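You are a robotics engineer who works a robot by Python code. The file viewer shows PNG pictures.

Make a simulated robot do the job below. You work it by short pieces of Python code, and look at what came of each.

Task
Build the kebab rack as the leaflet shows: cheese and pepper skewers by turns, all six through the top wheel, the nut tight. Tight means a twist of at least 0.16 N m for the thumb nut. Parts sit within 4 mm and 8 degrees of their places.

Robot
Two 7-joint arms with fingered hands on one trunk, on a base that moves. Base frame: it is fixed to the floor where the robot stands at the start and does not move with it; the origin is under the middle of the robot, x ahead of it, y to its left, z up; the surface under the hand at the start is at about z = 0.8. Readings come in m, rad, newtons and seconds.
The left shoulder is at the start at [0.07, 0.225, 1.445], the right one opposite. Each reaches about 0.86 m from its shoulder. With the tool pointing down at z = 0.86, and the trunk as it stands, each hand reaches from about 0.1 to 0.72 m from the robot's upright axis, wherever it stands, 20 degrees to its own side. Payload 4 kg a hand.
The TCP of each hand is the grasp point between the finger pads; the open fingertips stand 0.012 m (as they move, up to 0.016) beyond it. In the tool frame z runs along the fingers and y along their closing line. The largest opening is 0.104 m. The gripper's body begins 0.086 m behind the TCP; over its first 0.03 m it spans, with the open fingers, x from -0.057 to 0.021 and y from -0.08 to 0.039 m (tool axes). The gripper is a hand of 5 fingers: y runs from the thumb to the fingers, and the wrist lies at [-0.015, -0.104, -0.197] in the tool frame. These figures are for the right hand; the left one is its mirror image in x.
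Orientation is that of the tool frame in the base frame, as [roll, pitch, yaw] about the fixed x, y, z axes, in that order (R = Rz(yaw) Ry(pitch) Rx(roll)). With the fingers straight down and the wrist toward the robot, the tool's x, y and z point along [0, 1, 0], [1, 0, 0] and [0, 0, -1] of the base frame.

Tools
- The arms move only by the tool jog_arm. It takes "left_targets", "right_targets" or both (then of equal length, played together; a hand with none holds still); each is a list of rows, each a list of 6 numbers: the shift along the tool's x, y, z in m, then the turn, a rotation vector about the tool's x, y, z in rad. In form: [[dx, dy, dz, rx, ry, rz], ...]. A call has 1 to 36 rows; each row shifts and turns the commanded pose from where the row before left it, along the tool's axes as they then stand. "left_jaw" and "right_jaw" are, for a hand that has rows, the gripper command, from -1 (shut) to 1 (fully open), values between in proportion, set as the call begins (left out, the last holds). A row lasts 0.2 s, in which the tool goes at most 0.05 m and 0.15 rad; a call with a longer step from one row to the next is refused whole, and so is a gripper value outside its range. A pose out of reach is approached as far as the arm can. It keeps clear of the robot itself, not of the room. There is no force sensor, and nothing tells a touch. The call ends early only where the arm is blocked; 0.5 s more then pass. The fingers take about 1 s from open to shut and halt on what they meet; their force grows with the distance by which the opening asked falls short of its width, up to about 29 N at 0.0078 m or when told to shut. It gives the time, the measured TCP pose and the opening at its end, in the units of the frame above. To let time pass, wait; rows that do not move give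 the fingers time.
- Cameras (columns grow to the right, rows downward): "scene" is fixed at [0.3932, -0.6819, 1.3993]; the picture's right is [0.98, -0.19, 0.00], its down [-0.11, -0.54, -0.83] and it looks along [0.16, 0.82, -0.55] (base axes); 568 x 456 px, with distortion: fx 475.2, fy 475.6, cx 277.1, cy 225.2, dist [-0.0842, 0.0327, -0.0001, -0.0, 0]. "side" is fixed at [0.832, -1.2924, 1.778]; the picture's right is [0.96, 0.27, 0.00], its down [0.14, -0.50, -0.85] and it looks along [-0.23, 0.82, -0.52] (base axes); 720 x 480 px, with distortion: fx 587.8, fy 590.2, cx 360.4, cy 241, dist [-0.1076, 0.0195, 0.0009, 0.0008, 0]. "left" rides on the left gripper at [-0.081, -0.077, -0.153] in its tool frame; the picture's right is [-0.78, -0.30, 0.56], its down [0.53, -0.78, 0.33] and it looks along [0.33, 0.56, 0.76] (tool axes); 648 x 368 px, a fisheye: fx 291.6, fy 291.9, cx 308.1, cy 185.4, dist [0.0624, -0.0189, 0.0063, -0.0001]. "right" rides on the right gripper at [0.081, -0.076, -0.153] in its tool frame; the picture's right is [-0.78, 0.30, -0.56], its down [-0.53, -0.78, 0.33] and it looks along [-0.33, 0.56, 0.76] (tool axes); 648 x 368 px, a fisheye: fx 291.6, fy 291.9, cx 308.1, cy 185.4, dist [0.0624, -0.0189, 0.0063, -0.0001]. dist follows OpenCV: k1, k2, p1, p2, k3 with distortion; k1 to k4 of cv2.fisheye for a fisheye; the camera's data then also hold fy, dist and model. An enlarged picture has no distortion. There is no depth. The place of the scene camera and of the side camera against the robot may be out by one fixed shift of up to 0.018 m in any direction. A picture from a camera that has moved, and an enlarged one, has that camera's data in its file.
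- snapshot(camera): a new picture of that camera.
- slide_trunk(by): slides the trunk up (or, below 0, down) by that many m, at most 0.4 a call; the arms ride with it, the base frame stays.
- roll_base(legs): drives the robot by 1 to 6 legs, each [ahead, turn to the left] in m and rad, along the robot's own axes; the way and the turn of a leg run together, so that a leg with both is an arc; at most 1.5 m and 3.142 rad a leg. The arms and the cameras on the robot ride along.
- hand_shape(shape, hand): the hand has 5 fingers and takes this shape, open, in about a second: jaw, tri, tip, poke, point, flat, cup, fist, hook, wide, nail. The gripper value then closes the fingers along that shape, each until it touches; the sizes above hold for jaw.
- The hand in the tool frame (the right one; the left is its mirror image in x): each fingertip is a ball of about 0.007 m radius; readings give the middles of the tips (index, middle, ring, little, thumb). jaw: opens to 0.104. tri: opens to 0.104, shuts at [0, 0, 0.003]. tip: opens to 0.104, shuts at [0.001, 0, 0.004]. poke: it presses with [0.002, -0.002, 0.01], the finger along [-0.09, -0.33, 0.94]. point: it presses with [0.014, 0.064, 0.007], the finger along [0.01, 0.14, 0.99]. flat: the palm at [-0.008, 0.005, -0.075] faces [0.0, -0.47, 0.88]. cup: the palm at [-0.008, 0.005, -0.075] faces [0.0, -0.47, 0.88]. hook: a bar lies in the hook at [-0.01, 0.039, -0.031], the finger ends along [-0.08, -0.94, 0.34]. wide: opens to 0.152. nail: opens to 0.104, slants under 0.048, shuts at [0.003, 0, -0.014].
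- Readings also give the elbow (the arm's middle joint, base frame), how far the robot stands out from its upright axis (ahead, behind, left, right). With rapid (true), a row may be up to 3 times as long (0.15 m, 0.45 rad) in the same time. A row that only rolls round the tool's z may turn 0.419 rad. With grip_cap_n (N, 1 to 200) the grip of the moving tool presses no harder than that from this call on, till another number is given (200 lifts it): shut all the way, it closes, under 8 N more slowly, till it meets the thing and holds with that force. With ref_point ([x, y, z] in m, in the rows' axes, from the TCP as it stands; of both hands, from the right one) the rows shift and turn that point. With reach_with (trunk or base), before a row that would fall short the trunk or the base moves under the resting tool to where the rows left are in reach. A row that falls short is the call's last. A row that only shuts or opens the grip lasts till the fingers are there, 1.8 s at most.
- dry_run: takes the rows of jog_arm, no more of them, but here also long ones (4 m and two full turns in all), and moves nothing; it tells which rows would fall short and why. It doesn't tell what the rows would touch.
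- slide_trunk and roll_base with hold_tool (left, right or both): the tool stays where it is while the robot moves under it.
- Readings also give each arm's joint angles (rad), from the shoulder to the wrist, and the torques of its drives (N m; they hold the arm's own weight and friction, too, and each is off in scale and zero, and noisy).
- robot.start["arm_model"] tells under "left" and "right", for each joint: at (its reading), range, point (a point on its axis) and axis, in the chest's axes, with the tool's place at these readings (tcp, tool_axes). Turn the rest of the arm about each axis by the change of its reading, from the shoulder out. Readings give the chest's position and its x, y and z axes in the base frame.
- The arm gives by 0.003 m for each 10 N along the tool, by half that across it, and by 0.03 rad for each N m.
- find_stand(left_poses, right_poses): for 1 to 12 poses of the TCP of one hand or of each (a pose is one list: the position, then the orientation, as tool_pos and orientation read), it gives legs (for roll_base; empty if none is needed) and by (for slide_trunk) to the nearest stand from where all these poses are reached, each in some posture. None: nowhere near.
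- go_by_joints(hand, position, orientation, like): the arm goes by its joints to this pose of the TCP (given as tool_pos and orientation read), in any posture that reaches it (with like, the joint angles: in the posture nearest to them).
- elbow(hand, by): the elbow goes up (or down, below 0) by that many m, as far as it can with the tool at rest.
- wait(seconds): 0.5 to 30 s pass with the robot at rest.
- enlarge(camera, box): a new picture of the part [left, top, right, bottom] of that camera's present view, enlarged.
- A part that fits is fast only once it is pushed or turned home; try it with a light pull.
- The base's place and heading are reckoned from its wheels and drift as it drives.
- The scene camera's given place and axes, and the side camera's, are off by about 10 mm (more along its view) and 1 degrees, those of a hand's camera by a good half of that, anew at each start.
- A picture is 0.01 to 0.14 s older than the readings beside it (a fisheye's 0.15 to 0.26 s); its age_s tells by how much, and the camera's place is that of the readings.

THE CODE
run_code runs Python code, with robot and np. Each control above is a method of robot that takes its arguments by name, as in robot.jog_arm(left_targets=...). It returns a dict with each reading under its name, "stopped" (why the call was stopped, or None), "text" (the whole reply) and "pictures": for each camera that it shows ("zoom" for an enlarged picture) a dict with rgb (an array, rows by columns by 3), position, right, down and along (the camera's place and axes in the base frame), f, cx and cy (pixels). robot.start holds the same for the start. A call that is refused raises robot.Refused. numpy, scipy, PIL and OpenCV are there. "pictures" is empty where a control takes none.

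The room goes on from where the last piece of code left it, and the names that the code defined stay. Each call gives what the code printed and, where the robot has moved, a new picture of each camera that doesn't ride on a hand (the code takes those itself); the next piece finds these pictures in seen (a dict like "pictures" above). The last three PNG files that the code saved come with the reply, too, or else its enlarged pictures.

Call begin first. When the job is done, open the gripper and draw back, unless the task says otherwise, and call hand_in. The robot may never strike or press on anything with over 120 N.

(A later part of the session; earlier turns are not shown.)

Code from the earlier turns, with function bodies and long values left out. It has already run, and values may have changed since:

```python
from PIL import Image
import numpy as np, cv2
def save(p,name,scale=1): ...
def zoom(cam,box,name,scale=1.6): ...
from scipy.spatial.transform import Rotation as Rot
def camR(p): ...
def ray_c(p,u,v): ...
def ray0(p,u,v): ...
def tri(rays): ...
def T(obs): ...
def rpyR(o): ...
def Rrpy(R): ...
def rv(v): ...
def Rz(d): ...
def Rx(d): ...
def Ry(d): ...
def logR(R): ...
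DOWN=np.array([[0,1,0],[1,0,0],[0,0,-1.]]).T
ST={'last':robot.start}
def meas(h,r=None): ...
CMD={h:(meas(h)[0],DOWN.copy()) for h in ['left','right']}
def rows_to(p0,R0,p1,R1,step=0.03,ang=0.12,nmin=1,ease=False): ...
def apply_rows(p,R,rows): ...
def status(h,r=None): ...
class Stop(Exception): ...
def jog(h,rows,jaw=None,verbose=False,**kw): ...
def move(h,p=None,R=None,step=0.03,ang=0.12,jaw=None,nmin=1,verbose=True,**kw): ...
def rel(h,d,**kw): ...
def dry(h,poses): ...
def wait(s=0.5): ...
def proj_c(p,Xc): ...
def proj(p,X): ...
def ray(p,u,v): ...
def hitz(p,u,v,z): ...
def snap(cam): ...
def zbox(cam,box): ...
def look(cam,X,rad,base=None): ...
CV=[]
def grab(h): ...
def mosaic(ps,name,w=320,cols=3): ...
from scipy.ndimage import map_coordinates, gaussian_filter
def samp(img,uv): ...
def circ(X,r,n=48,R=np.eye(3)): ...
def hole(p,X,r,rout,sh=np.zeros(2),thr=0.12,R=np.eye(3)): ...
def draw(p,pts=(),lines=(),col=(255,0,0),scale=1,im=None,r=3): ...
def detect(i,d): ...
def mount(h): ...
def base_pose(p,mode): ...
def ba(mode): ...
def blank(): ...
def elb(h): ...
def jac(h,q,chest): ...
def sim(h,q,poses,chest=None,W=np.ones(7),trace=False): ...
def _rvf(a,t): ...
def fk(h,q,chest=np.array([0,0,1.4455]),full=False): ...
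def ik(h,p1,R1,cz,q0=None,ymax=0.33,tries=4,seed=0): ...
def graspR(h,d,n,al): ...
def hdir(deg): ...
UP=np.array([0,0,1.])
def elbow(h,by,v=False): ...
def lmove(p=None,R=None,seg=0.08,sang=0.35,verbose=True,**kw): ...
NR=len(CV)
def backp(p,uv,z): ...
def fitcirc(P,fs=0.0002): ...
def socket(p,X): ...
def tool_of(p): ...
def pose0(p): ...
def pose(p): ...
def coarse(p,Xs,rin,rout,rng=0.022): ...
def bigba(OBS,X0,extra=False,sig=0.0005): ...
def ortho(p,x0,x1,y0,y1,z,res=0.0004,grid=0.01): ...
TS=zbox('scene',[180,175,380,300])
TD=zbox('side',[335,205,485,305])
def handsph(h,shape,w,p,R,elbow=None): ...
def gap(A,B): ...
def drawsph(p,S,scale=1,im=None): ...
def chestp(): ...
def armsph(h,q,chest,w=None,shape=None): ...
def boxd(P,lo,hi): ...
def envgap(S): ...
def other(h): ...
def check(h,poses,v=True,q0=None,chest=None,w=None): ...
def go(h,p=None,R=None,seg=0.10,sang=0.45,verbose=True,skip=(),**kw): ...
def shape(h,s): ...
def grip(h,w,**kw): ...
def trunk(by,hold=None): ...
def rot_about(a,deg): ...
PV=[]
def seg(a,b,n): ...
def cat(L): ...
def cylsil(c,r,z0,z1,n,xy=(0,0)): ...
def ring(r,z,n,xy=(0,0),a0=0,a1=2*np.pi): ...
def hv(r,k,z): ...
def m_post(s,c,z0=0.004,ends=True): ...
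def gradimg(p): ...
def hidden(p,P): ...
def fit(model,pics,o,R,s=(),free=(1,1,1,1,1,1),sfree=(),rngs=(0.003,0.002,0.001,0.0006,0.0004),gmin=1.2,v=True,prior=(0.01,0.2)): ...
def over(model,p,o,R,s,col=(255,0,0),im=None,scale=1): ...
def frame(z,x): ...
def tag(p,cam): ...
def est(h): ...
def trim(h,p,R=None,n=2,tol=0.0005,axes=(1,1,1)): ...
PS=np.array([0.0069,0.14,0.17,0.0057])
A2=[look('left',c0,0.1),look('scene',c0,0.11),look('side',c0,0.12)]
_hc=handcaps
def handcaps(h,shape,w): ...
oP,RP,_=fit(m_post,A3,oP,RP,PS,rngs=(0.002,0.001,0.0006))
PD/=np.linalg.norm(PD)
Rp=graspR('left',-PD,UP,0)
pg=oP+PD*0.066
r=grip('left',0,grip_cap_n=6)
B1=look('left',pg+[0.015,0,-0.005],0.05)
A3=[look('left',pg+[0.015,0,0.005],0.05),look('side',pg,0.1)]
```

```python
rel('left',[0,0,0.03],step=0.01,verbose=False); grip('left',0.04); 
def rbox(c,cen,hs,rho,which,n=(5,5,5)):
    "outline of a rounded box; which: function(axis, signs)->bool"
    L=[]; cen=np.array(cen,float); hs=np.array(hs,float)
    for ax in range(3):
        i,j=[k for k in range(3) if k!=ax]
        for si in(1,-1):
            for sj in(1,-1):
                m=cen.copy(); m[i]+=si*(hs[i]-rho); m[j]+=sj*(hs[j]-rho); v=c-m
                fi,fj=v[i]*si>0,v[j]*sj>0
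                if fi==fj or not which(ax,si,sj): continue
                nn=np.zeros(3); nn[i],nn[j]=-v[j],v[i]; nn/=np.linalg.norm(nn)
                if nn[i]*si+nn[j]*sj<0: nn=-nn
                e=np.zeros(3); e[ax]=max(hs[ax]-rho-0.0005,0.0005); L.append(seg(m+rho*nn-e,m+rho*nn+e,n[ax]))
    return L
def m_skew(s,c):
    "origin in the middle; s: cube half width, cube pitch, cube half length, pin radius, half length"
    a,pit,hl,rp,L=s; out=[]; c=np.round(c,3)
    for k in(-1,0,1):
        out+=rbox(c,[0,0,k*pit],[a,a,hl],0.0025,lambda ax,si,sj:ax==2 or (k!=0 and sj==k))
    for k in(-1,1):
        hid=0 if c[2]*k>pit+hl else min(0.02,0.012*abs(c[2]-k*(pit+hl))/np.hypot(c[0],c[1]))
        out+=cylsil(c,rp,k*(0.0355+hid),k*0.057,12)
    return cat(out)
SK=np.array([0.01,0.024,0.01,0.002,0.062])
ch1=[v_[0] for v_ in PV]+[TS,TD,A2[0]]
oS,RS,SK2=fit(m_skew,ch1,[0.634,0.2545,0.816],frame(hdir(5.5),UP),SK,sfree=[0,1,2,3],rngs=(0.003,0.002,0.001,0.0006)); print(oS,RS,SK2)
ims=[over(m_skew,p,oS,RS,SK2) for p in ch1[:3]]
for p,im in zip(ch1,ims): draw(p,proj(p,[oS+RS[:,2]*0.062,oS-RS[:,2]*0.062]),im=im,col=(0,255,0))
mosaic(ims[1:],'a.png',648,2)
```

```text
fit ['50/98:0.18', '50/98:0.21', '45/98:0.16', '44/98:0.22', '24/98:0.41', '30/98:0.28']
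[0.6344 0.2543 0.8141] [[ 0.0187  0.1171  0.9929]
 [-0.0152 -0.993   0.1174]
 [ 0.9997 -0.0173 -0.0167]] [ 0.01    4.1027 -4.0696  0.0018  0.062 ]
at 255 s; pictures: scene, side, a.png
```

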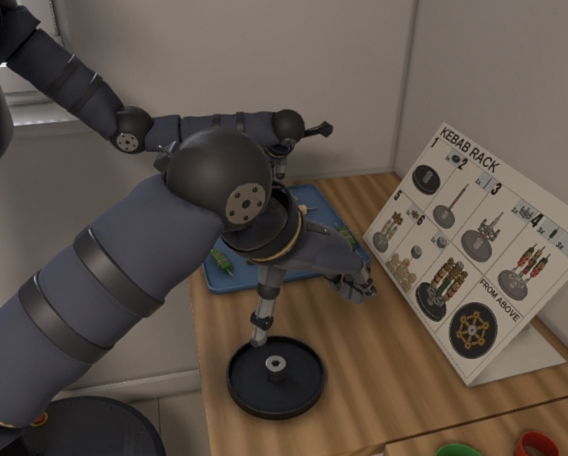

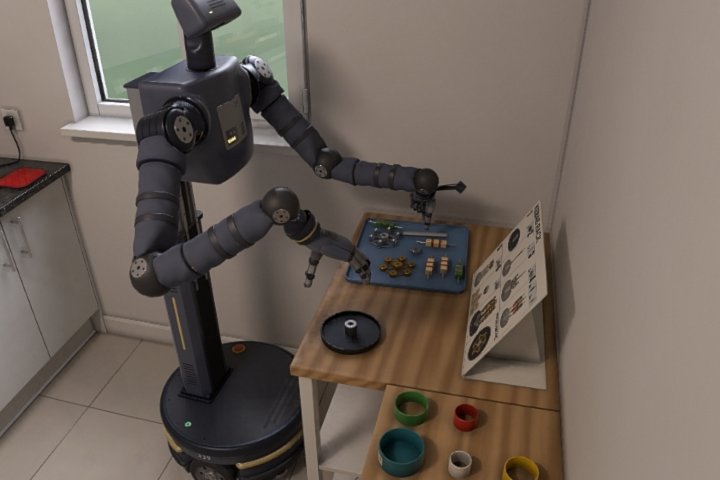

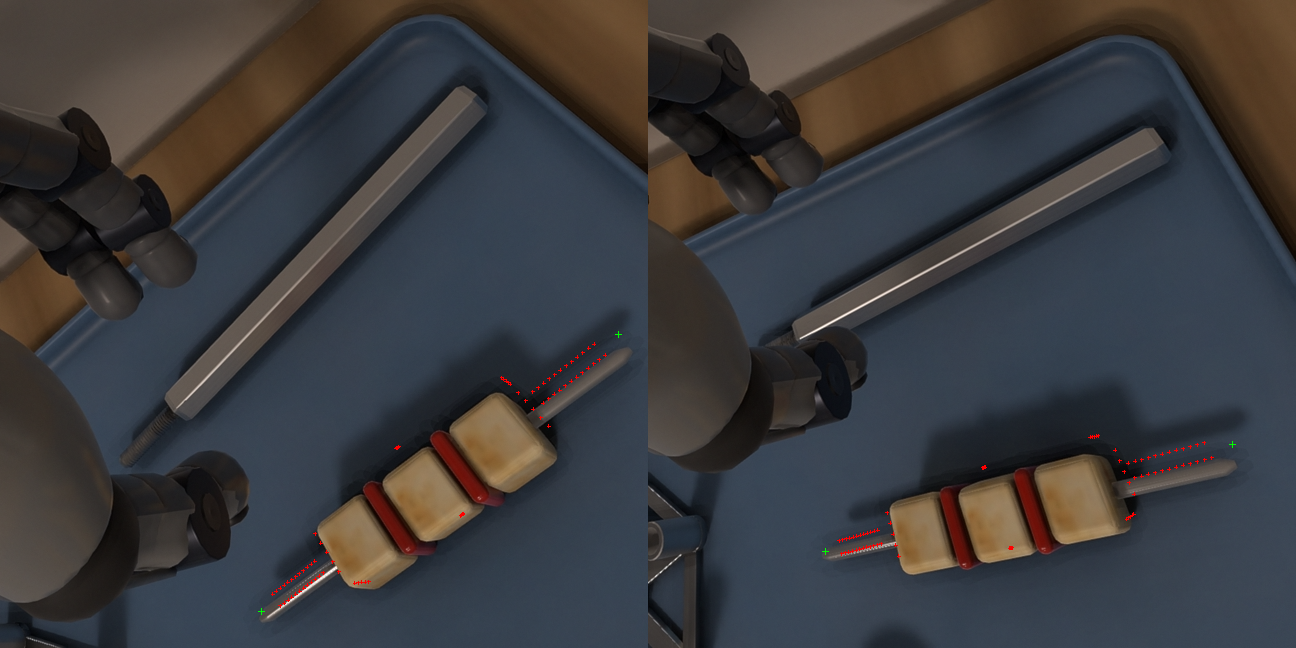

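```python
def search(model,pics,o,R,s,sp=(0.004,0.004,0.004),sr=(0.04,0.04,0.08),blurs=(0.0012,0.0006),N=1500,seed=0):
    "random search of the pose on oriented edge strength; spreads in the part's own axes"
    rg=np.random.default_rng(seed); pics=[p for p in pics if p is not None]; o=np.array(o,float); sd=np.r_[sp,sr].astype(float); mu=np.zeros(6); s=np.array(s,float)
    for bl in blurs:
        data=[]
        for p in pics:
            oc,Rc=pose(p); Pl,Tl=model(s,R.T@(oc-o)); P=o+Pl@R.T; ok=~hidden(p,P); uv=proj(p,P); H,W=p['rgb'].shape[:2]; ok&=(uv[:,0]>6)&(uv[:,0]<W-6)&(uv[:,1]>6)&(uv[:,1]<H-6)
            if 'mask' in p: ok&=p['mask'](P)
            if ok.sum()<4: continue
            tt=proj(p,P+1e-4*Tl@R.T)-uv; tt/=np.linalg.norm(tt,axis=1)[:,None]+1e-12; px=p['f']/((o-oc)@Rc[:,2]); G=gradimg(p)
            gy,gx=np.gradient(G,axis=(0,1)); a,b,c=(gx*gx).sum(2),(gx*gy).sum(2),(gy*gy).sum(2); m=np.sqrt(a+c)+1e-6; wt=np.minimum(m,6)/m**2*(m>0.8)
            T_=[gaussian_filter(x*wt,max(0.7,bl*px)) for x in(a,b,c)]; data.append((p,oc,Rc,Pl[ok],np.c_[-tt[:,1],tt[:,0]][ok],T_,max(0.7,bl*px)))
        for it in range(5):
            Xs=mu+rg.normal(size=(N,6))*sd; Xs[0]=mu; Rs=R@Rot.from_rotvec(Xs[:,3:]).as_matrix(); os_=o+Xs[:,:3]@R.T; sc=np.zeros(N)
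            for p,oc,Rc,Pl,nn,T_,sg in data:
                Pc=(np.einsum('nij,mj->nmi',Rs,Pl)+os_[:,None]-oc)@Rc; u=np.clip(np.rint(p['f']*Pc[...,0]/Pc[...,2]+p['cx']).astype(int),0,T_[0].shape[1]-1); v=np.clip(np.rint(p['f']*Pc[...,1]/Pc[...,2]+p['cy']).astype(int),0,T_[0].shape[0]-1)
                e=T_[0][v,u]*nn[:,0]**2+2*T_[1][v,u]*nn[:,0]*nn[:,1]+T_[2][v,u]*nn[:,1]**2; sc+=np.sqrt(np.maximum(e,0)*sg).sum(1)
            k=np.argsort(-sc)[:max(12,N//40)]; mu=Xs[k[:8]].mean(0) if it>1 else Xs[k].mean(0); sd=0.75*Xs[k].std(0)+0.25*sd
        sd=sd+np.r_[np.array(sp)>0,np.array(sr)>0]*np.r_[[0.0004]*3,[0.006]*3]
    return o+R@mu[:3],R@rv(mu[3:])
e1=tri([ray(ch1[1],263,620),ray(ch1[2],824-648,556)]); e2=tri([ray(ch1[1],630,351),ray(ch1[2],1237-648,465)]); print(e1,e2)
oS,RS=search(m_skew,ch1,[0.634,0.2545,0.816],frame(hdir(5.5),UP),SK); print(oS,RS[:,2])
oS,RS,SK2=fit(m_skew,ch1,oS,RS,SK,sfree=[0,1,3],rngs=(0.001,0.001,0.0006)); print(oS,RS,SK2)
ims=[over(m_skew,p,oS,RS,SK2) for p in ch1[:3]]
for p,im in zip(ch1,ims): draw(p,proj(p,[oS+RS[:,2]*0.062,oS-RS[:,2]*0.062]),im=im,col=(0,255,0))
mosaic([ims[1].crop((240,320,648,648)),ims[2].crop((160,340,600,648))],'a.png',648,2)
```

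```text
(array([0.5707, 0.2454, 0.8128]), [np.float64(0.0002607893594655031), np.float64(0.0002607893594655311)]) (array([0.6954, 0.2568, 0.8135]), [np.float64(0.00014775608007754285), np.float64(0.00014775608007731072)])
[0.6351 0.2518 0.813 ] [ 0.9952  0.0948 -0.026 ]
fit ['74/98:0.12', '56/98:0.17', '47/98:0.23', '26/98:0.67', '43/98:0.36', '56/98:0.16']
[0.6353 0.2518 0.813 ] [[ 0.0301  0.0893  0.9955]
 [-0.0369 -0.9952  0.0904]
 [ 0.9989 -0.0395 -0.0267]] [0.0099 0.0241 0.01   0.0015 0.062 ]
at 255 s; pictures: a.png
```

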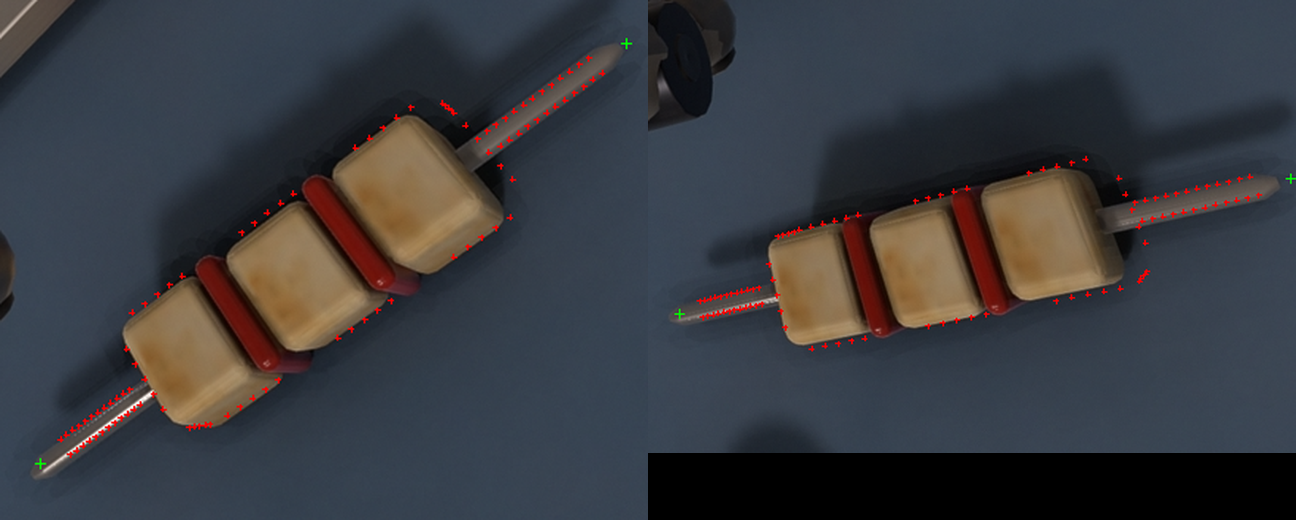

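```python
SK=np.array([0.009,0.0235,0.0095,0.002,0.0625])
oS,RS,SK2=fit(m_skew,ch1,(e1[0]+e2[0])/2+[0,0,0.0005],frame(hdir(5.2),UP),SK,sfree=[0,1,3],rngs=(0.001,0.001,0.0006,0.0005)); print(oS,RS,SK2)
ims=[over(m_skew,p,oS,RS,SK2) for p in ch1[:3]]
for p,im in zip(ch1,ims): draw(p,proj(p,[oS+RS[:,2]*0.0625,oS-RS[:,2]*0.0625]),im=im,col=(0,255,0))
mosaic([ims[1].crop((240,320,648,648)),ims[2].crop((160,340,600,648))],'a.png',648,2)
```

```text
fit ['87/98:0.06', '87/98:0.05', '67/98:0.19', '8/98:1.47', '27/98:0.82', '57/98:0.10']
[0.6334 0.2514 0.8135] [[-0.0004  0.0943  0.9955]
 [ 0.08   -0.9924  0.094 ]
 [ 0.9968  0.0797 -0.0072]] [0.0094 0.0226 0.0095 0.002  0.0625]
at 255 s; pictures: a.png
```

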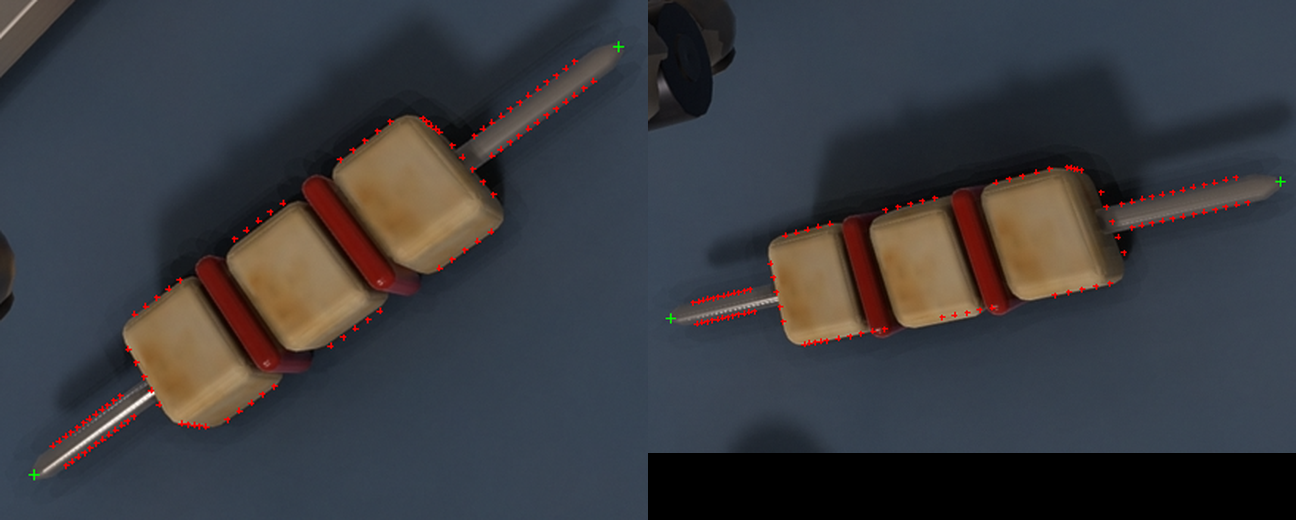

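```python
SK=np.array([0.0093,0.0228,0.0095,0.002,0.0625])
dS=hdir(5.3); Rg=graspR('left',dS,UP,0); g=np.array([0.6334,0.2516,0.819])
grip('left',0.034)
go('left',g+[0,0,0.04],Rg); wait()
A=[look('left',g,0.08)]; o2,R2,_=fit(m_skew,A,[0.6334,0.2516,0.8145],frame(dS,UP),SK,free=(0,1,1,1,0,0),rngs=(0.002,0.001,0.0006)); print(o2,R2[:,2])
assert np.linalg.norm(o2[:2]-g[:2])<0.003
go('left',g+[0,0,0.004],step=0.01); trim('left',g+[0,0,0.002],Rg,n=1); rel('left',[0,0,-0.002],verbose=False)
r=grip('left',0,grip_cap_n=10); wait(); print(status('left'),ST['last']['left_fingertips'])
rel('left',[0,0,0.010],step=0.005); wait(); print(ST['last']['left_fingertips'])
A3=[look('left',g+[0,0,0.005],0.075),look('side',g,0.1)]
mosaic(A3,'a.png',450,3)
```

```text
left t=259.0 p=[0.6347 0.2493 0.8602] err_mm=[ 1.3 -2.3  1.2] rot_deg=[ 0.13  0.18 -0.05] w=0.0356 q=[ 0.84 -0.04 -0.3   0.71 -0.42 -1.73  1.84] elbow [0.3273, 0.2064, 1.0905] out [0.677, 0.27, 0.31, 0.553]
fit ['54/98:0.06']
[0.6326 0.2517 0.8145] [0.9961 0.0881 0.    ]
left t=261.7 p=[0.635  0.2518 0.8235] err_mm=[1.6 0.2 0.5] rot_deg=[ 0.09  0.07 -0.05] w=0.0356 q=[ 0.87 -0.04 -0.35  0.52 -0.37 -1.6   1.93] elbow [0.333, 0.2066, 1.098] out [0.678, 0.27, 0.312, 0.553]
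trim left left over mm [ 0.3  0.3 -0. ]
left t=267.1 p=[0.6337 0.2509 0.819 ] err_mm=[ 2.4 -0.8  0.5] rot_deg=[ 0.19  0.12 -0.08] w=0.0169 q=[ 0.87 -0.04 -0.35  0.51 -0.37 -1.59  1.93] [[-0.0096, 0.0137, 0.0036], [0.0089, 0.0137, 0.0042], [0.0254, -0.0059, -0.0633], [0.0365, -0.0075, -0.0687], [-0.0002, -0.0157, 0.0033]]
left t=267.9 p=[0.6343 0.252  0.8289] err_mm=[3.  0.3 0.4] rot_deg=[0.2  0.01 0.03] w=0.0169 q=[ 0.87 -0.02 -0.41  0.58 -0.3  -1.64  1.93]
[[-0.0096, 0.0137, 0.0036], [0.0089, 0.0137, 0.0042], [0.0254, -0.0052, -0.066], [0.037, -0.006, -0.0695], [-0.0002, -0.0157, 0.0033]]
at 269 s; pictures: scene, side, a.png
```

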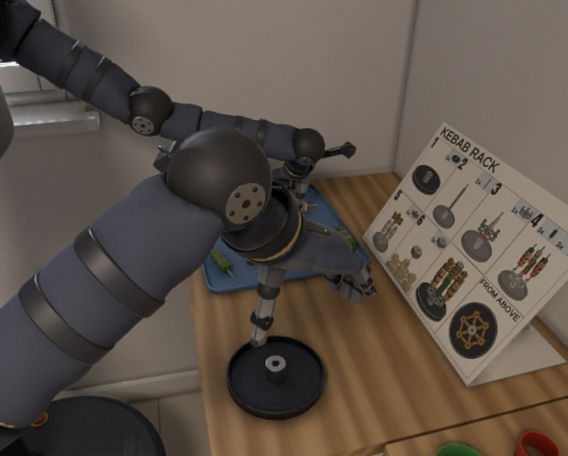

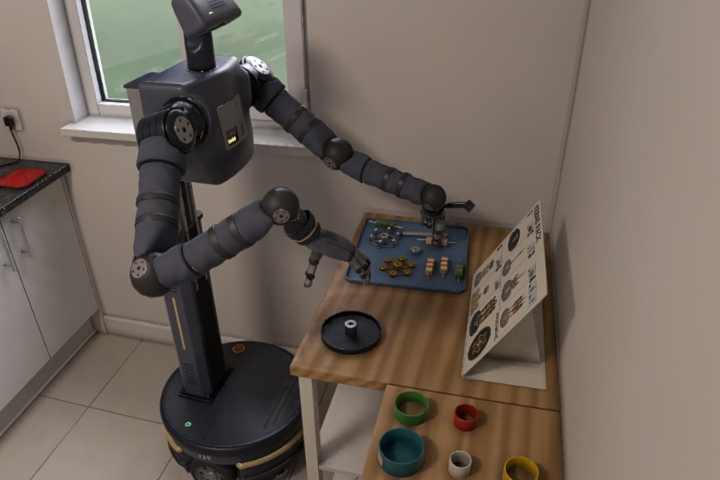

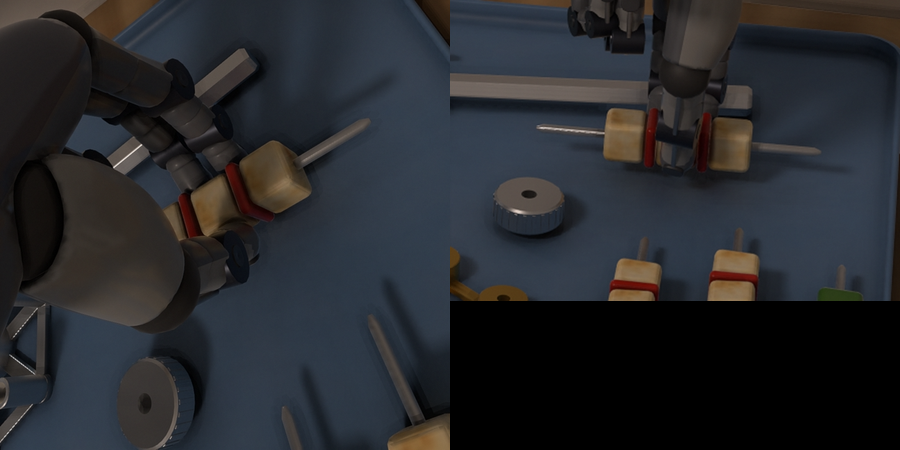

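```python
rel('left',[0.011,-0.022,0],step=0.01); rel('left',[0,0,-0.0098],step=0.004); wait()
grip('left',0.030); wait(); rel('left',[0,0,0.05],step=0.015)
go('left',[0.585,0.305,0.865],graspR('left',-PD,UP,0))
shape('left','nail'); grip('left',0.026); wait(); print(ST['last']['left_fingertips'])
A3=[look('left',oP+0.05*PD,0.07),look('side',oP+0.07*PD+[0,0,0.03],0.12)]
o2,R2=search(m_post,A3,oP,RP,PS,sp=(0.003,0.0005,0.002),sr=(0.002,0.02,0.01))
oP,RP,_=fit(m_post,A3,o2,R2,PS,rngs=(0.001,0.0006)); print(oP,RP[:,2],RP[:,0])
mosaic([over(m_post,p,oP,RP,PS) for p in A3],'a.png',600,2)
```

```text
left t=272.2 p=[0.6437 0.2302 0.8286] err_mm=[1.4 0.5 0.1] rot_deg=[0.19 0.12 0.03] w=0.0169 q=[ 0.99 -0.08 -0.5   0.33 -0.22 -1.55  2.  ]
left t=273.2 p=[0.6451 0.229  0.8207] err_mm=[ 2.8 -0.7  2. ] rot_deg=[0.2  0.01 0.03] w=0.0158 q=[ 1.07 -0.12 -0.69  0.12 -0.03 -1.43  2.05]
left t=277.5 p=[0.6457 0.2289 0.8683] err_mm=[ 3.4 -0.8 -0.4] rot_deg=[0.19 0.12 0.03] w=0.0299 q=[ 0.94  0.   -0.6   0.61 -0.12 -1.74  1.97]
left t=279.1 p=[0.5884 0.3046 0.8661] err_mm=[ 3.4 -0.4  1.1] rot_deg=[ 0.01 -0.23 -0.12] w=0.0301 q=[ 0.73  0.25 -0.57  1.06 -0.04 -1.92  1.99] elbow [0.3002, 0.2969, 1.0642] out [0.642, 0.27, 0.37, 0.553]
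[[-0.0022, 0.0208, -0.0141], [0.009, -0.0038, -0.0472], [0.0245, -0.0074, -0.0556], [0.0361, -0.0078, -0.062], [-0.0024, -0.0208, -0.0152]]
fit ['64/129:0.11', '106/129:0.07']
[0.6574 0.3142 0.8113] [-0.9834 -0.1816 -0.0017] [ 0.1816 -0.9831 -0.0241]
at 283 s; pictures: scene, side, a.png
```

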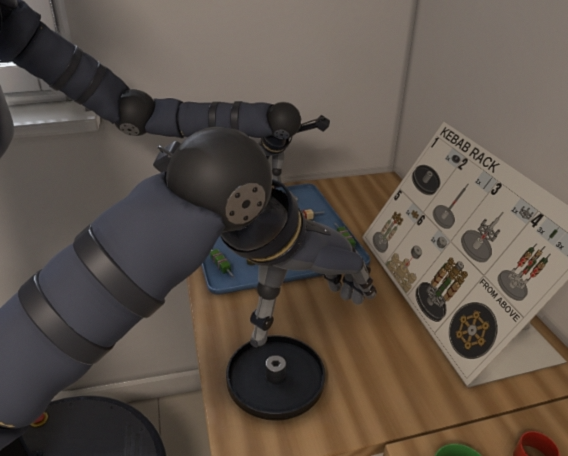

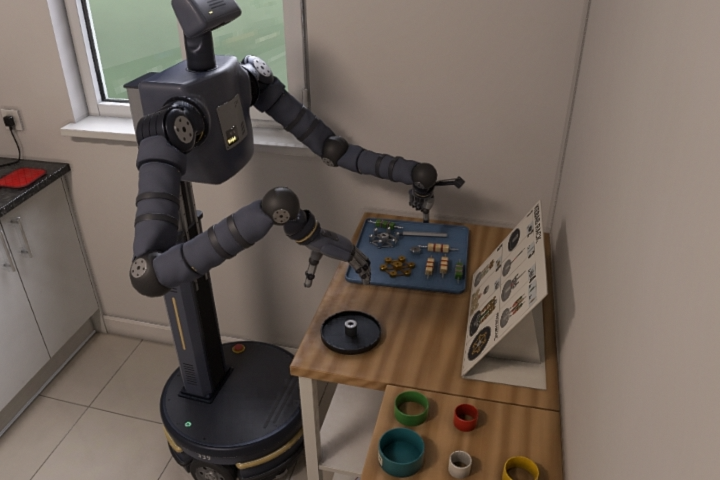

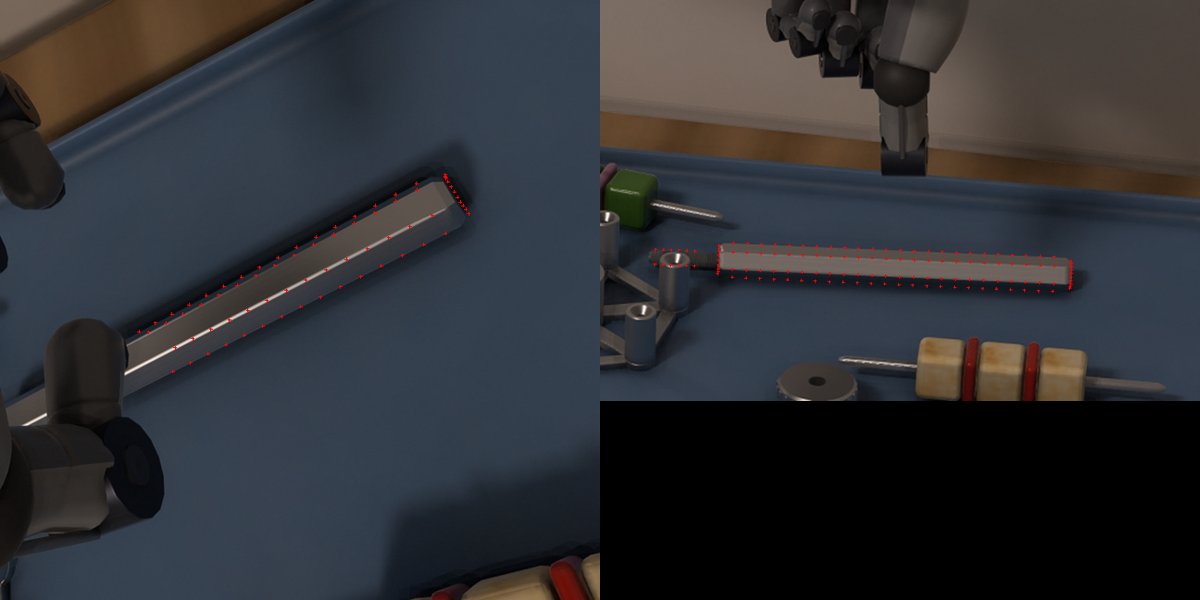

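```python
PD=RP[:,2]*[1,1,0]; PD/=np.linalg.norm(PD)
Rp=graspR('left',-PD,UP,0); pg=oP+PD*0.0735+0.0023*Rp[:,0]; pg[2]=0.806
go('left',pg+[0,0,0.02],Rp); move('left',pg+[0,0,0.002],step=0.006); trim('left',pg+[0,0,0.002],Rp)
def touch(h,step,n,thr=0.0014,v=True):
    "go down in steps till the hand lags behind its aim"
    wait(0.5); e0=est(h)[0][2]-CMD[h][0][2]
    for i in range(n):
        rel(h,[0,0,-step],verbose=False); wait(0.5); pe=est(h)[0]; lag=pe[2]-CMD[h][0][2]-e0
        if v: print(f'z {pe[2]:.4f} lag {lag*1000:.1f} xy {pe[:2]}',ST['last'][h+'_joint torques'])
        if lag>thr: return True
    return False
print(touch('left',0.0015,9))
mosaic([look('left',pg+[0.01,0,0.005],0.05),look('side',pg+[0,0,0.01],0.1)],'a.png',500,2)
```

```text
left t=286.3 p=[0.5865 0.2992 0.8267] err_mm=[ 3.6 -1.3  0.7] rot_deg=[0.08 0.07 0.06] w=0.0268 q=[ 0.71  0.21 -0.58  0.95 -0.06 -1.82  2.02] elbow [0.2937, 0.2838, 1.0594] out [0.64, 0.27, 0.363, 0.553]
left t=287.2 p=[0.5848 0.3    0.8079] err_mm=[ 1.9 -0.5 -0.1] rot_deg=[0.08 0.07 0.06] w=0.0268 q=[ 0.71  0.19 -0.58  0.88 -0.07 -1.76  2.04]
trim left left over mm [-0.8  1.  -1.7]
z 0.8075 lag -0.8 xy [0.5837 0.299 ] [15.9, 1.22, 2.29, 5.49, -0.66, -0.38, 0.0]
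z 0.8065 lag -0.3 xy [0.5838 0.2986] [15.97, 1.17, 2.21, 5.56, -0.66, -0.34, 0.01]
z 0.8057 lag 0.4 xy [0.5832 0.2981] [15.99, 1.19, 2.24, 5.49, -0.72, -0.36, 0.03]
z 0.8037 lag -0.1 xy [0.5836 0.3002] [16.24, 0.97, 2.17, 5.3, -0.69, -0.36, -0.01]
z 0.8015 lag -0.8 xy [0.5841 0.3005] [16.01, 1.56, 2.11, 5.57, -0.72, -0.35, 0.04]
z 0.8012 lag 0.5 xy [0.5829 0.2993] [16.22, 1.46, 2.08, 5.53, -0.69, -0.35, 0.02]
z 0.7987 lag -0.6 xy [0.5839 0.3   ] [16.1, 1.4, 1.97, 5.5, -0.68, -0.34, 0.01]
z 0.7979 lag 0.1 xy [0.5839 0.2999] [16.15, 1.11, 2.07, 5.43, -0.7, -0.32, 0.06]
z 0.7978 lag 1.5 xy [0.5827 0.3001] [15.11, 0.35, 1.96, 5.02, -0.41, -0.2, 0.03]
True
at 305 s; pictures: scene, side, a.png
```

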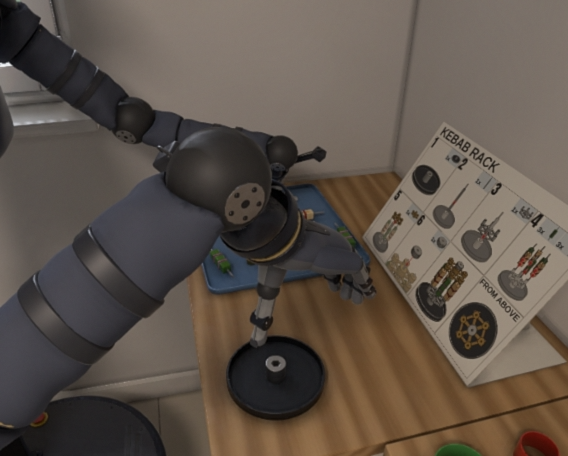

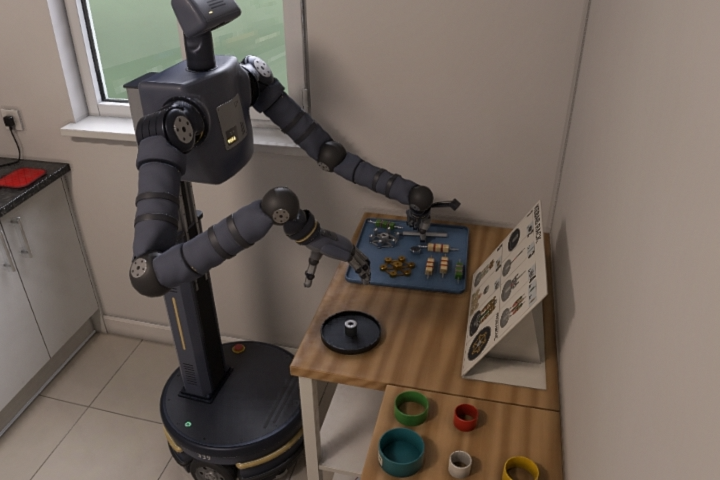

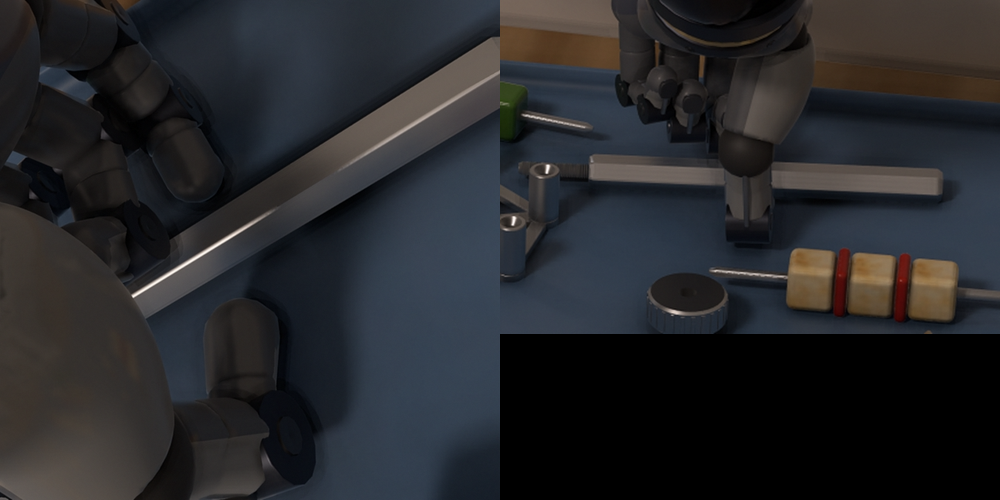

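```python
tq0=np.array([16.15,1.25,2.05,5.48,-0.69,-0.34,0.02])
r=grip('left',0,grip_cap_n=5); wait(); print(status('left'),ST['last']['left_fingertips'])
B1=look('left',pg+[0.01,0,0.005],0.04)
rel('left',[0,0,0.012],step=0.006); wait(); print(ST['last']['left_fingertips'],np.array(ST['last']['left_joint torques'])-tq0)
A3=[look('left',pg+[0.01,0,0.015],0.04),look('side',pg+[0,0,0.01],0.11)]
mosaic([B1]+A3,'a.png',500,3)
```

```text
left t=308.3 p=[0.5814 0.3006 0.7952] err_mm=[ 1.2  0.8 -0.1] rot_deg=[ 0.27 -0.1   0.14] w=0.0122 q=[ 0.7   0.18 -0.58  0.86 -0.08 -1.73  2.05] [[-0.0038, 0.0118, -0.0151], [0.009, -0.0033, -0.051], [0.0252, -0.0069, -0.0595], [0.036, -0.0073, -0.0646], [-0.0029, -0.0131, -0.0159]]
left t=309.5 p=[0.5831 0.2989 0.8072] err_mm=[ 2.9 -0.9 -0.1] rot_deg=[ 0.15 -0.12  0.14] w=0.0096 q=[ 0.7   0.19 -0.57  0.9  -0.08 -1.77  2.04]
[[-0.0041, 0.0111, -0.0136], [0.0092, -0.0033, -0.0572], [0.0245, -0.0054, -0.0642], [0.0362, -0.0056, -0.0692], [-0.0022, -0.0118, -0.0153]] [ 0.89  0.28  0.15  0.4  -0.15 -0.03  0.05]
at 311 s; pictures: scene, side, a.png
```

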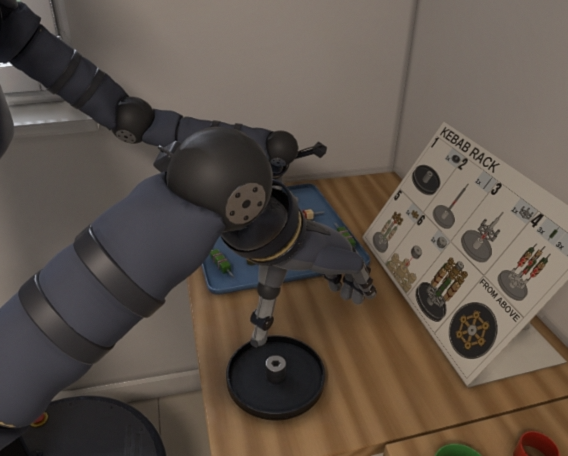

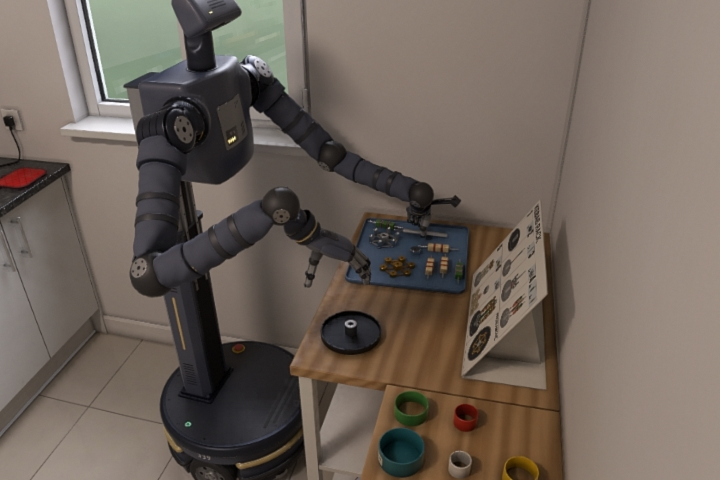

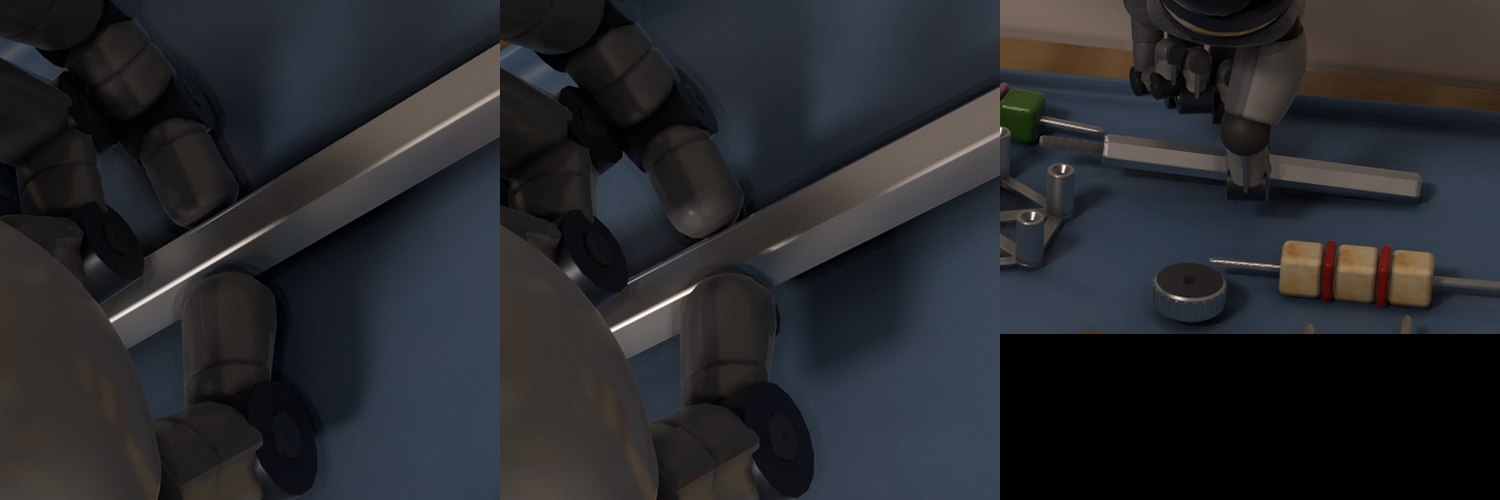

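```python
def inhand(h,o,R,pose_=None):
    p,Rt=pose_ or est(h); return Rt.T@(o-p),Rt.T@R
def world(h,ih,pose_=None):
    p,Rt=pose_ or est(h); return p+Rt@ih[0],Rt@ih[1]
def postfit(pics,o,R,sp=(0.003,0.003,0.002),sr=(0.04,0.04,0.15),mid=0.073,**kw):
    mm=lambda s,c:(lambda P,T:(P-[0,0,mid],T))(*m_post(s,c+np.array([0,0,mid])))
    o2,R2=search(mm,pics,o+R[:,2]*mid,R,PS,sp=sp,sr=sr)
    o2,R2,_=fit(mm,pics,o2,R2,PS,rngs=(0.001,0.0006,0.0005),**kw); return o2-R2[:,2]*mid,R2
A3.append(look('left',pg+[0.02,0,0.015],0.08))
R0_=rot_about(RP[:,0],-4)@RP
if R0_[2,2]<0: R0_=rot_about(RP[:,0],4)@RP
o,R_=postfit(A3,oP+PD*0.073+[0,0,0.008]-R0_[:,2]*0.073,R0_); ih=inhand('left',o,R_); print(o,R_[:,2],ih[0]+ih[1][:,2]*0.073,ih[1])
jog('left',[[0]*6]*2,jaw=-1,grip_cap_n=10); wait(); print(ST['last']['left_fingertips'])
rel('left',[0,0,0.012],step=0.006); wait(); print(ST['last']['left_fingertips'])
A3=[look('left',pg+[0.02,0,0.025],0.08),look('side',pg+[0,0,0.02],0.11)]
o,R_=postfit(A3,*world('left',ih)); ih=inhand('left',o,R_); print(o,R_[:,2],ih[0]+ih[1][:,2]*0.073,ih[1])
mosaic([over(m_post,p,o,R_,PS) for p in A3],'a.png',600,2)
```

```text
fit ['39/129:0.13', '104/129:0.07', '58/129:0.14']
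[0.658  0.311  0.8108] [-0.9812 -0.1711  0.0892] [-0.0031 -0.0012 -0.0099] [[ 0.0116 -0.0891  0.996 ]
 [-0.9999 -0.0061  0.0111]
 [ 0.005  -0.996  -0.0892]]
[[-0.0038, 0.0102, -0.0143], [0.009, -0.0036, -0.0574], [0.0246, -0.0056, -0.0649], [0.0368, -0.0052, -0.07], [-0.0031, -0.0121, -0.0135]]
left t=317.2 p=[0.583  0.2985 0.8199] err_mm=[ 2.8 -1.3  0.6] rot_deg=[ 0.27 -0.1   0.2 ] w=0.0084 q=[ 0.7   0.2  -0.57  0.95 -0.08 -1.81  2.02]
[[-0.0038, 0.0102, -0.0143], [0.009, -0.0036, -0.0574], [0.0246, -0.0056, -0.0649], [0.0368, -0.0052, -0.07], [-0.0031, -0.0121, -0.0135]]
fit ['46/129:0.18', '107/129:0.09']
[0.6577 0.3136 0.8181] [-0.9649 -0.2169  0.148 ] [-0.0041 -0.0018 -0.0092] [[-0.0245 -0.1497  0.9884]
 [-0.9965 -0.0748 -0.036 ]
 [ 0.0793 -0.9859 -0.1474]]
at 320 s; pictures: scene, side, a.png
```

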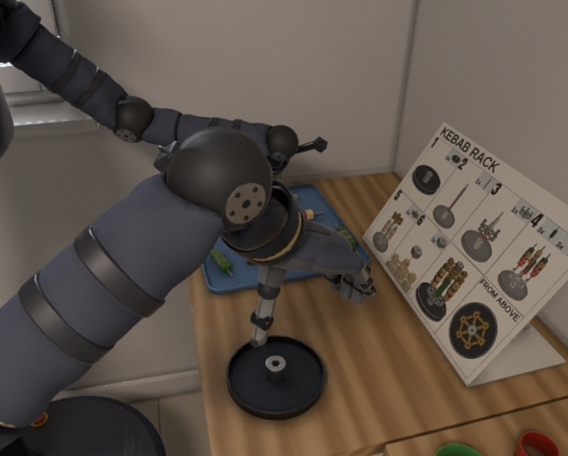

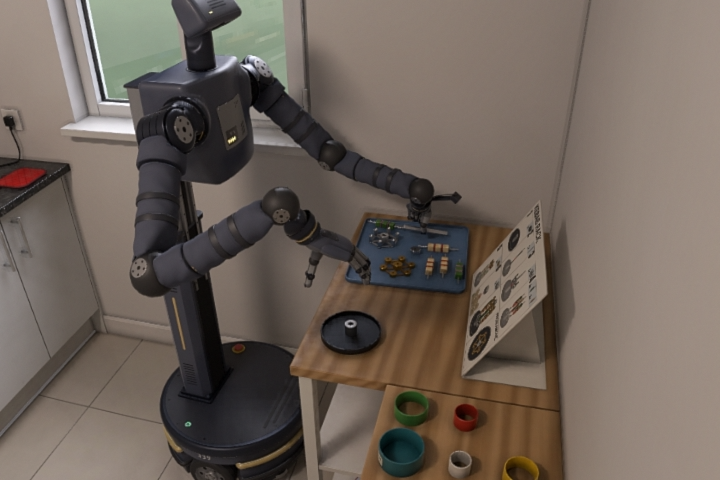

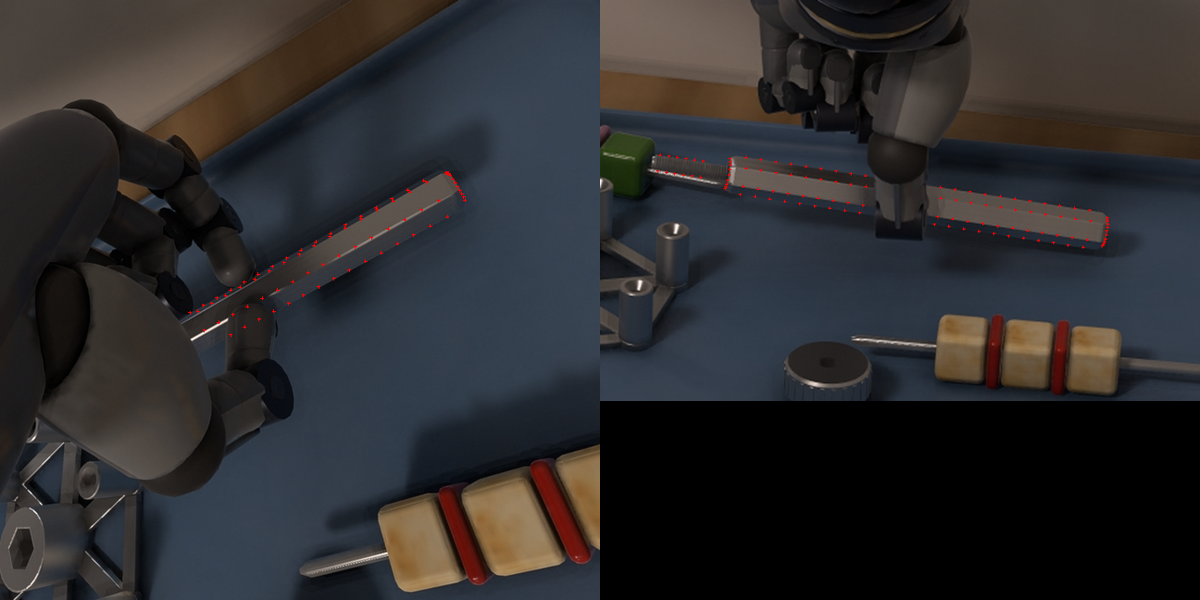

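```python
wait(3)
A3=[look('left',pg+[0.02,0,0.025],0.08),look('side',pg+[0,0,0.02],0.11)]
o,R_=postfit(A3,*world('left',ih)); ih=inhand('left',o,R_); print(o,R_[:,2],ih[0]+ih[1][:,2]*0.073,ih[1][:,2],ih[1][:,0])
D2=look('side',[0.6,0.0,0.81],0.12)
cv=[CV[i]['base'] for i in (1,2,6)]
ims=[ortho(D2,0.52,0.68,-0.03,0.07,0.815,0.0003,0.01),ortho(TS,0.52,0.68,-0.03,0.07,0.815,0.0003,0.01),ortho(CV[1]['base'],0.52,0.68,-0.03,0.07,0.815,0.0003,0.01),ortho(CV[NR+5]['base'],0.52,0.68,-0.03,0.07,0.815,0.0003,0.01)]
M=Image.new('RGB',(334*4,534))
for i,im in enumerate(ims): M.paste(im,(334*i,0))
M.save('a.png')
```

```text
fit ['46/129:0.22', '107/129:0.08']
[0.6577 0.3133 0.8182] [-0.969  -0.2037  0.14  ] [-0.004  -0.0011 -0.0087] [ 0.9898 -0.0223 -0.1407] [-0.0152 -0.9986  0.0515]
at 328 s; pictures: scene, side, a.png
```

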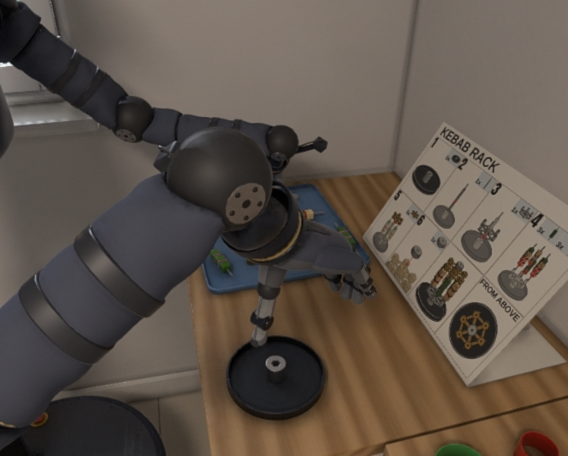

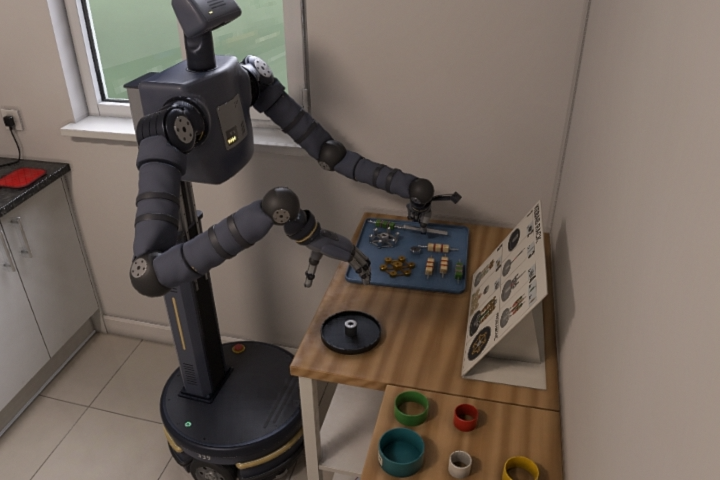

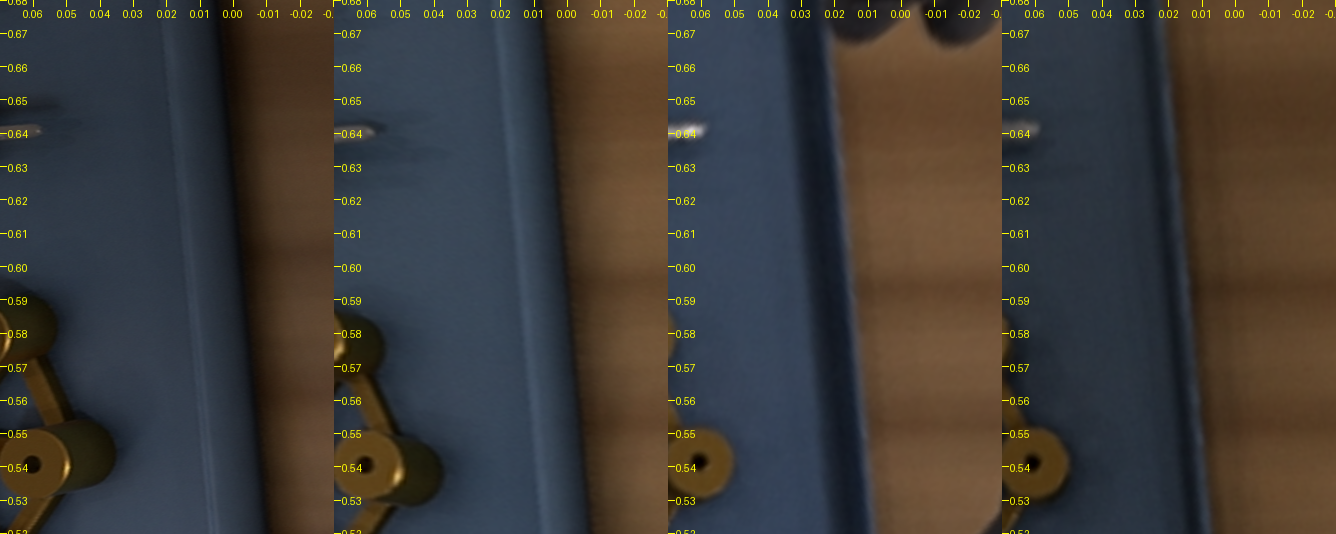

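```python
def toolfor(ih,o,R):
    Rt=R@ih[1].T; return o-Rt@ih[0],Rt
sl=np.radians(5.4); dT=np.cos(sl)*hdir(94.5)+np.sin(sl)*UP
Rt_=frame(dT,np.cross(UP,dT)); 
foot=np.array([0.600,0.0155,0.813+0.006])-dT*0.128
print(foot,(Rt_.T@UP),(R_.T@UP))
pT,RT=toolfor(ih,foot,Rt_); print(pT,np.degrees(logR(RT@DOWN.T)))
path=[(CMD['left'][0]+[0,0,0.045],CMD['left'][1]),([0.585,0.16,0.865],Rz(55)@DOWN),(pT+[0,0,0.05],RT),(pT+[0,0,0.01],RT)]
sh,G,_,_=check('left',path)
assert sh<0.003 and G['arm']>0.03
for p,R2 in path: go('left',p,R2,step=0.012,ang=0.06,skip=('table',))
wait(); c=foot+dT*0.08
A3=[look('left',c,0.08),look('side',c,0.11),look('scene',c,0.11)]
o,R_=postfit(A3,*world('left',ih)); ih=inhand('left',o,R_); print(o,R_[:,2],ih[0]+ih[1][:,2]*0.073,ih[1][:,2],ih[1][:,0])
mosaic([over(m_post,p,o,R_,PS) for p in A3],'a.png',480,3)
```

```text
[ 0.61   -0.1115  0.807 ] [-0.      0.9956  0.0941] [-0.0539  0.9887  0.14  ]
[ 0.6047 -0.0355  0.8049] [-2.8347  2.8226  3.559 ]
sim left: short 0.1 margin [1.79 0.4  1.5  0.95 2.69 0.07 0.99] q [ 0.74  0.   -1.06  1.05  0.14 -1.12  1.07] elbow [0.3   0.209 1.058] {'wall': 57, 'sill': 42, 'table': 2, 'leaf': 115, 'arm': 147}
left t=331.5 p=[0.5832 0.2998 0.8637] err_mm=[ 3.   0.  -0.6] rot_deg=[ 0.33 -0.09  0.2 ] w=0.0072 q=[ 0.71  0.25 -0.58  1.09 -0.04 -1.94  2.  ] elbow [0.2917, 0.296, 1.0618] out [0.636, 0.27, 0.372, 0.553]
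left t=335.6 p=[0.5881 0.1592 0.8657] err_mm=[ 3.1 -0.8  0.7] rot_deg=[0.04 0.11 0.19] w=0.0071 q=[ 0.66  0.22 -0.86  1.36 -0.03 -1.74  1.61] elbow [0.2798, 0.2847, 1.0467] out [0.629, 0.27, 0.362, 0.553]
left t=341.2 p=[ 0.6081 -0.0356  0.8555] err_mm=[ 3.4 -0.1  0.6] rot_deg=[ 0.17 -0.06  0.17] w=0.0081 q=[ 0.78  0.03 -1.06  1.16  0.18 -1.23  1.06] elbow [0.3108, 0.2182, 1.0705] out [0.665, 0.27, 0.308, 0.553]
left t=342.6 p=[ 0.6072 -0.0357  0.8145] err_mm=[ 2.5 -0.2 -0.4] rot_deg=[-0.01  0.04 -0.13] w=0.0081 q=[ 0.75  0.   -1.07  1.04  0.15 -1.11  1.07] elbow [0.3017, 0.2064, 1.0587] out [0.664, 0.27, 0.308, 0.553]
fit ['32/129:0.24', '81/129:0.07', '60/129:0.13']
[ 0.6117 -0.1119  0.8179] [-0.0577  0.9957  0.0726] [-0.004  -0.0002 -0.0085] [ 0.9927 -0.0023 -0.1204] [ 0.003  -0.999   0.0441]
at 346 s; pictures: scene, side, a.png
```

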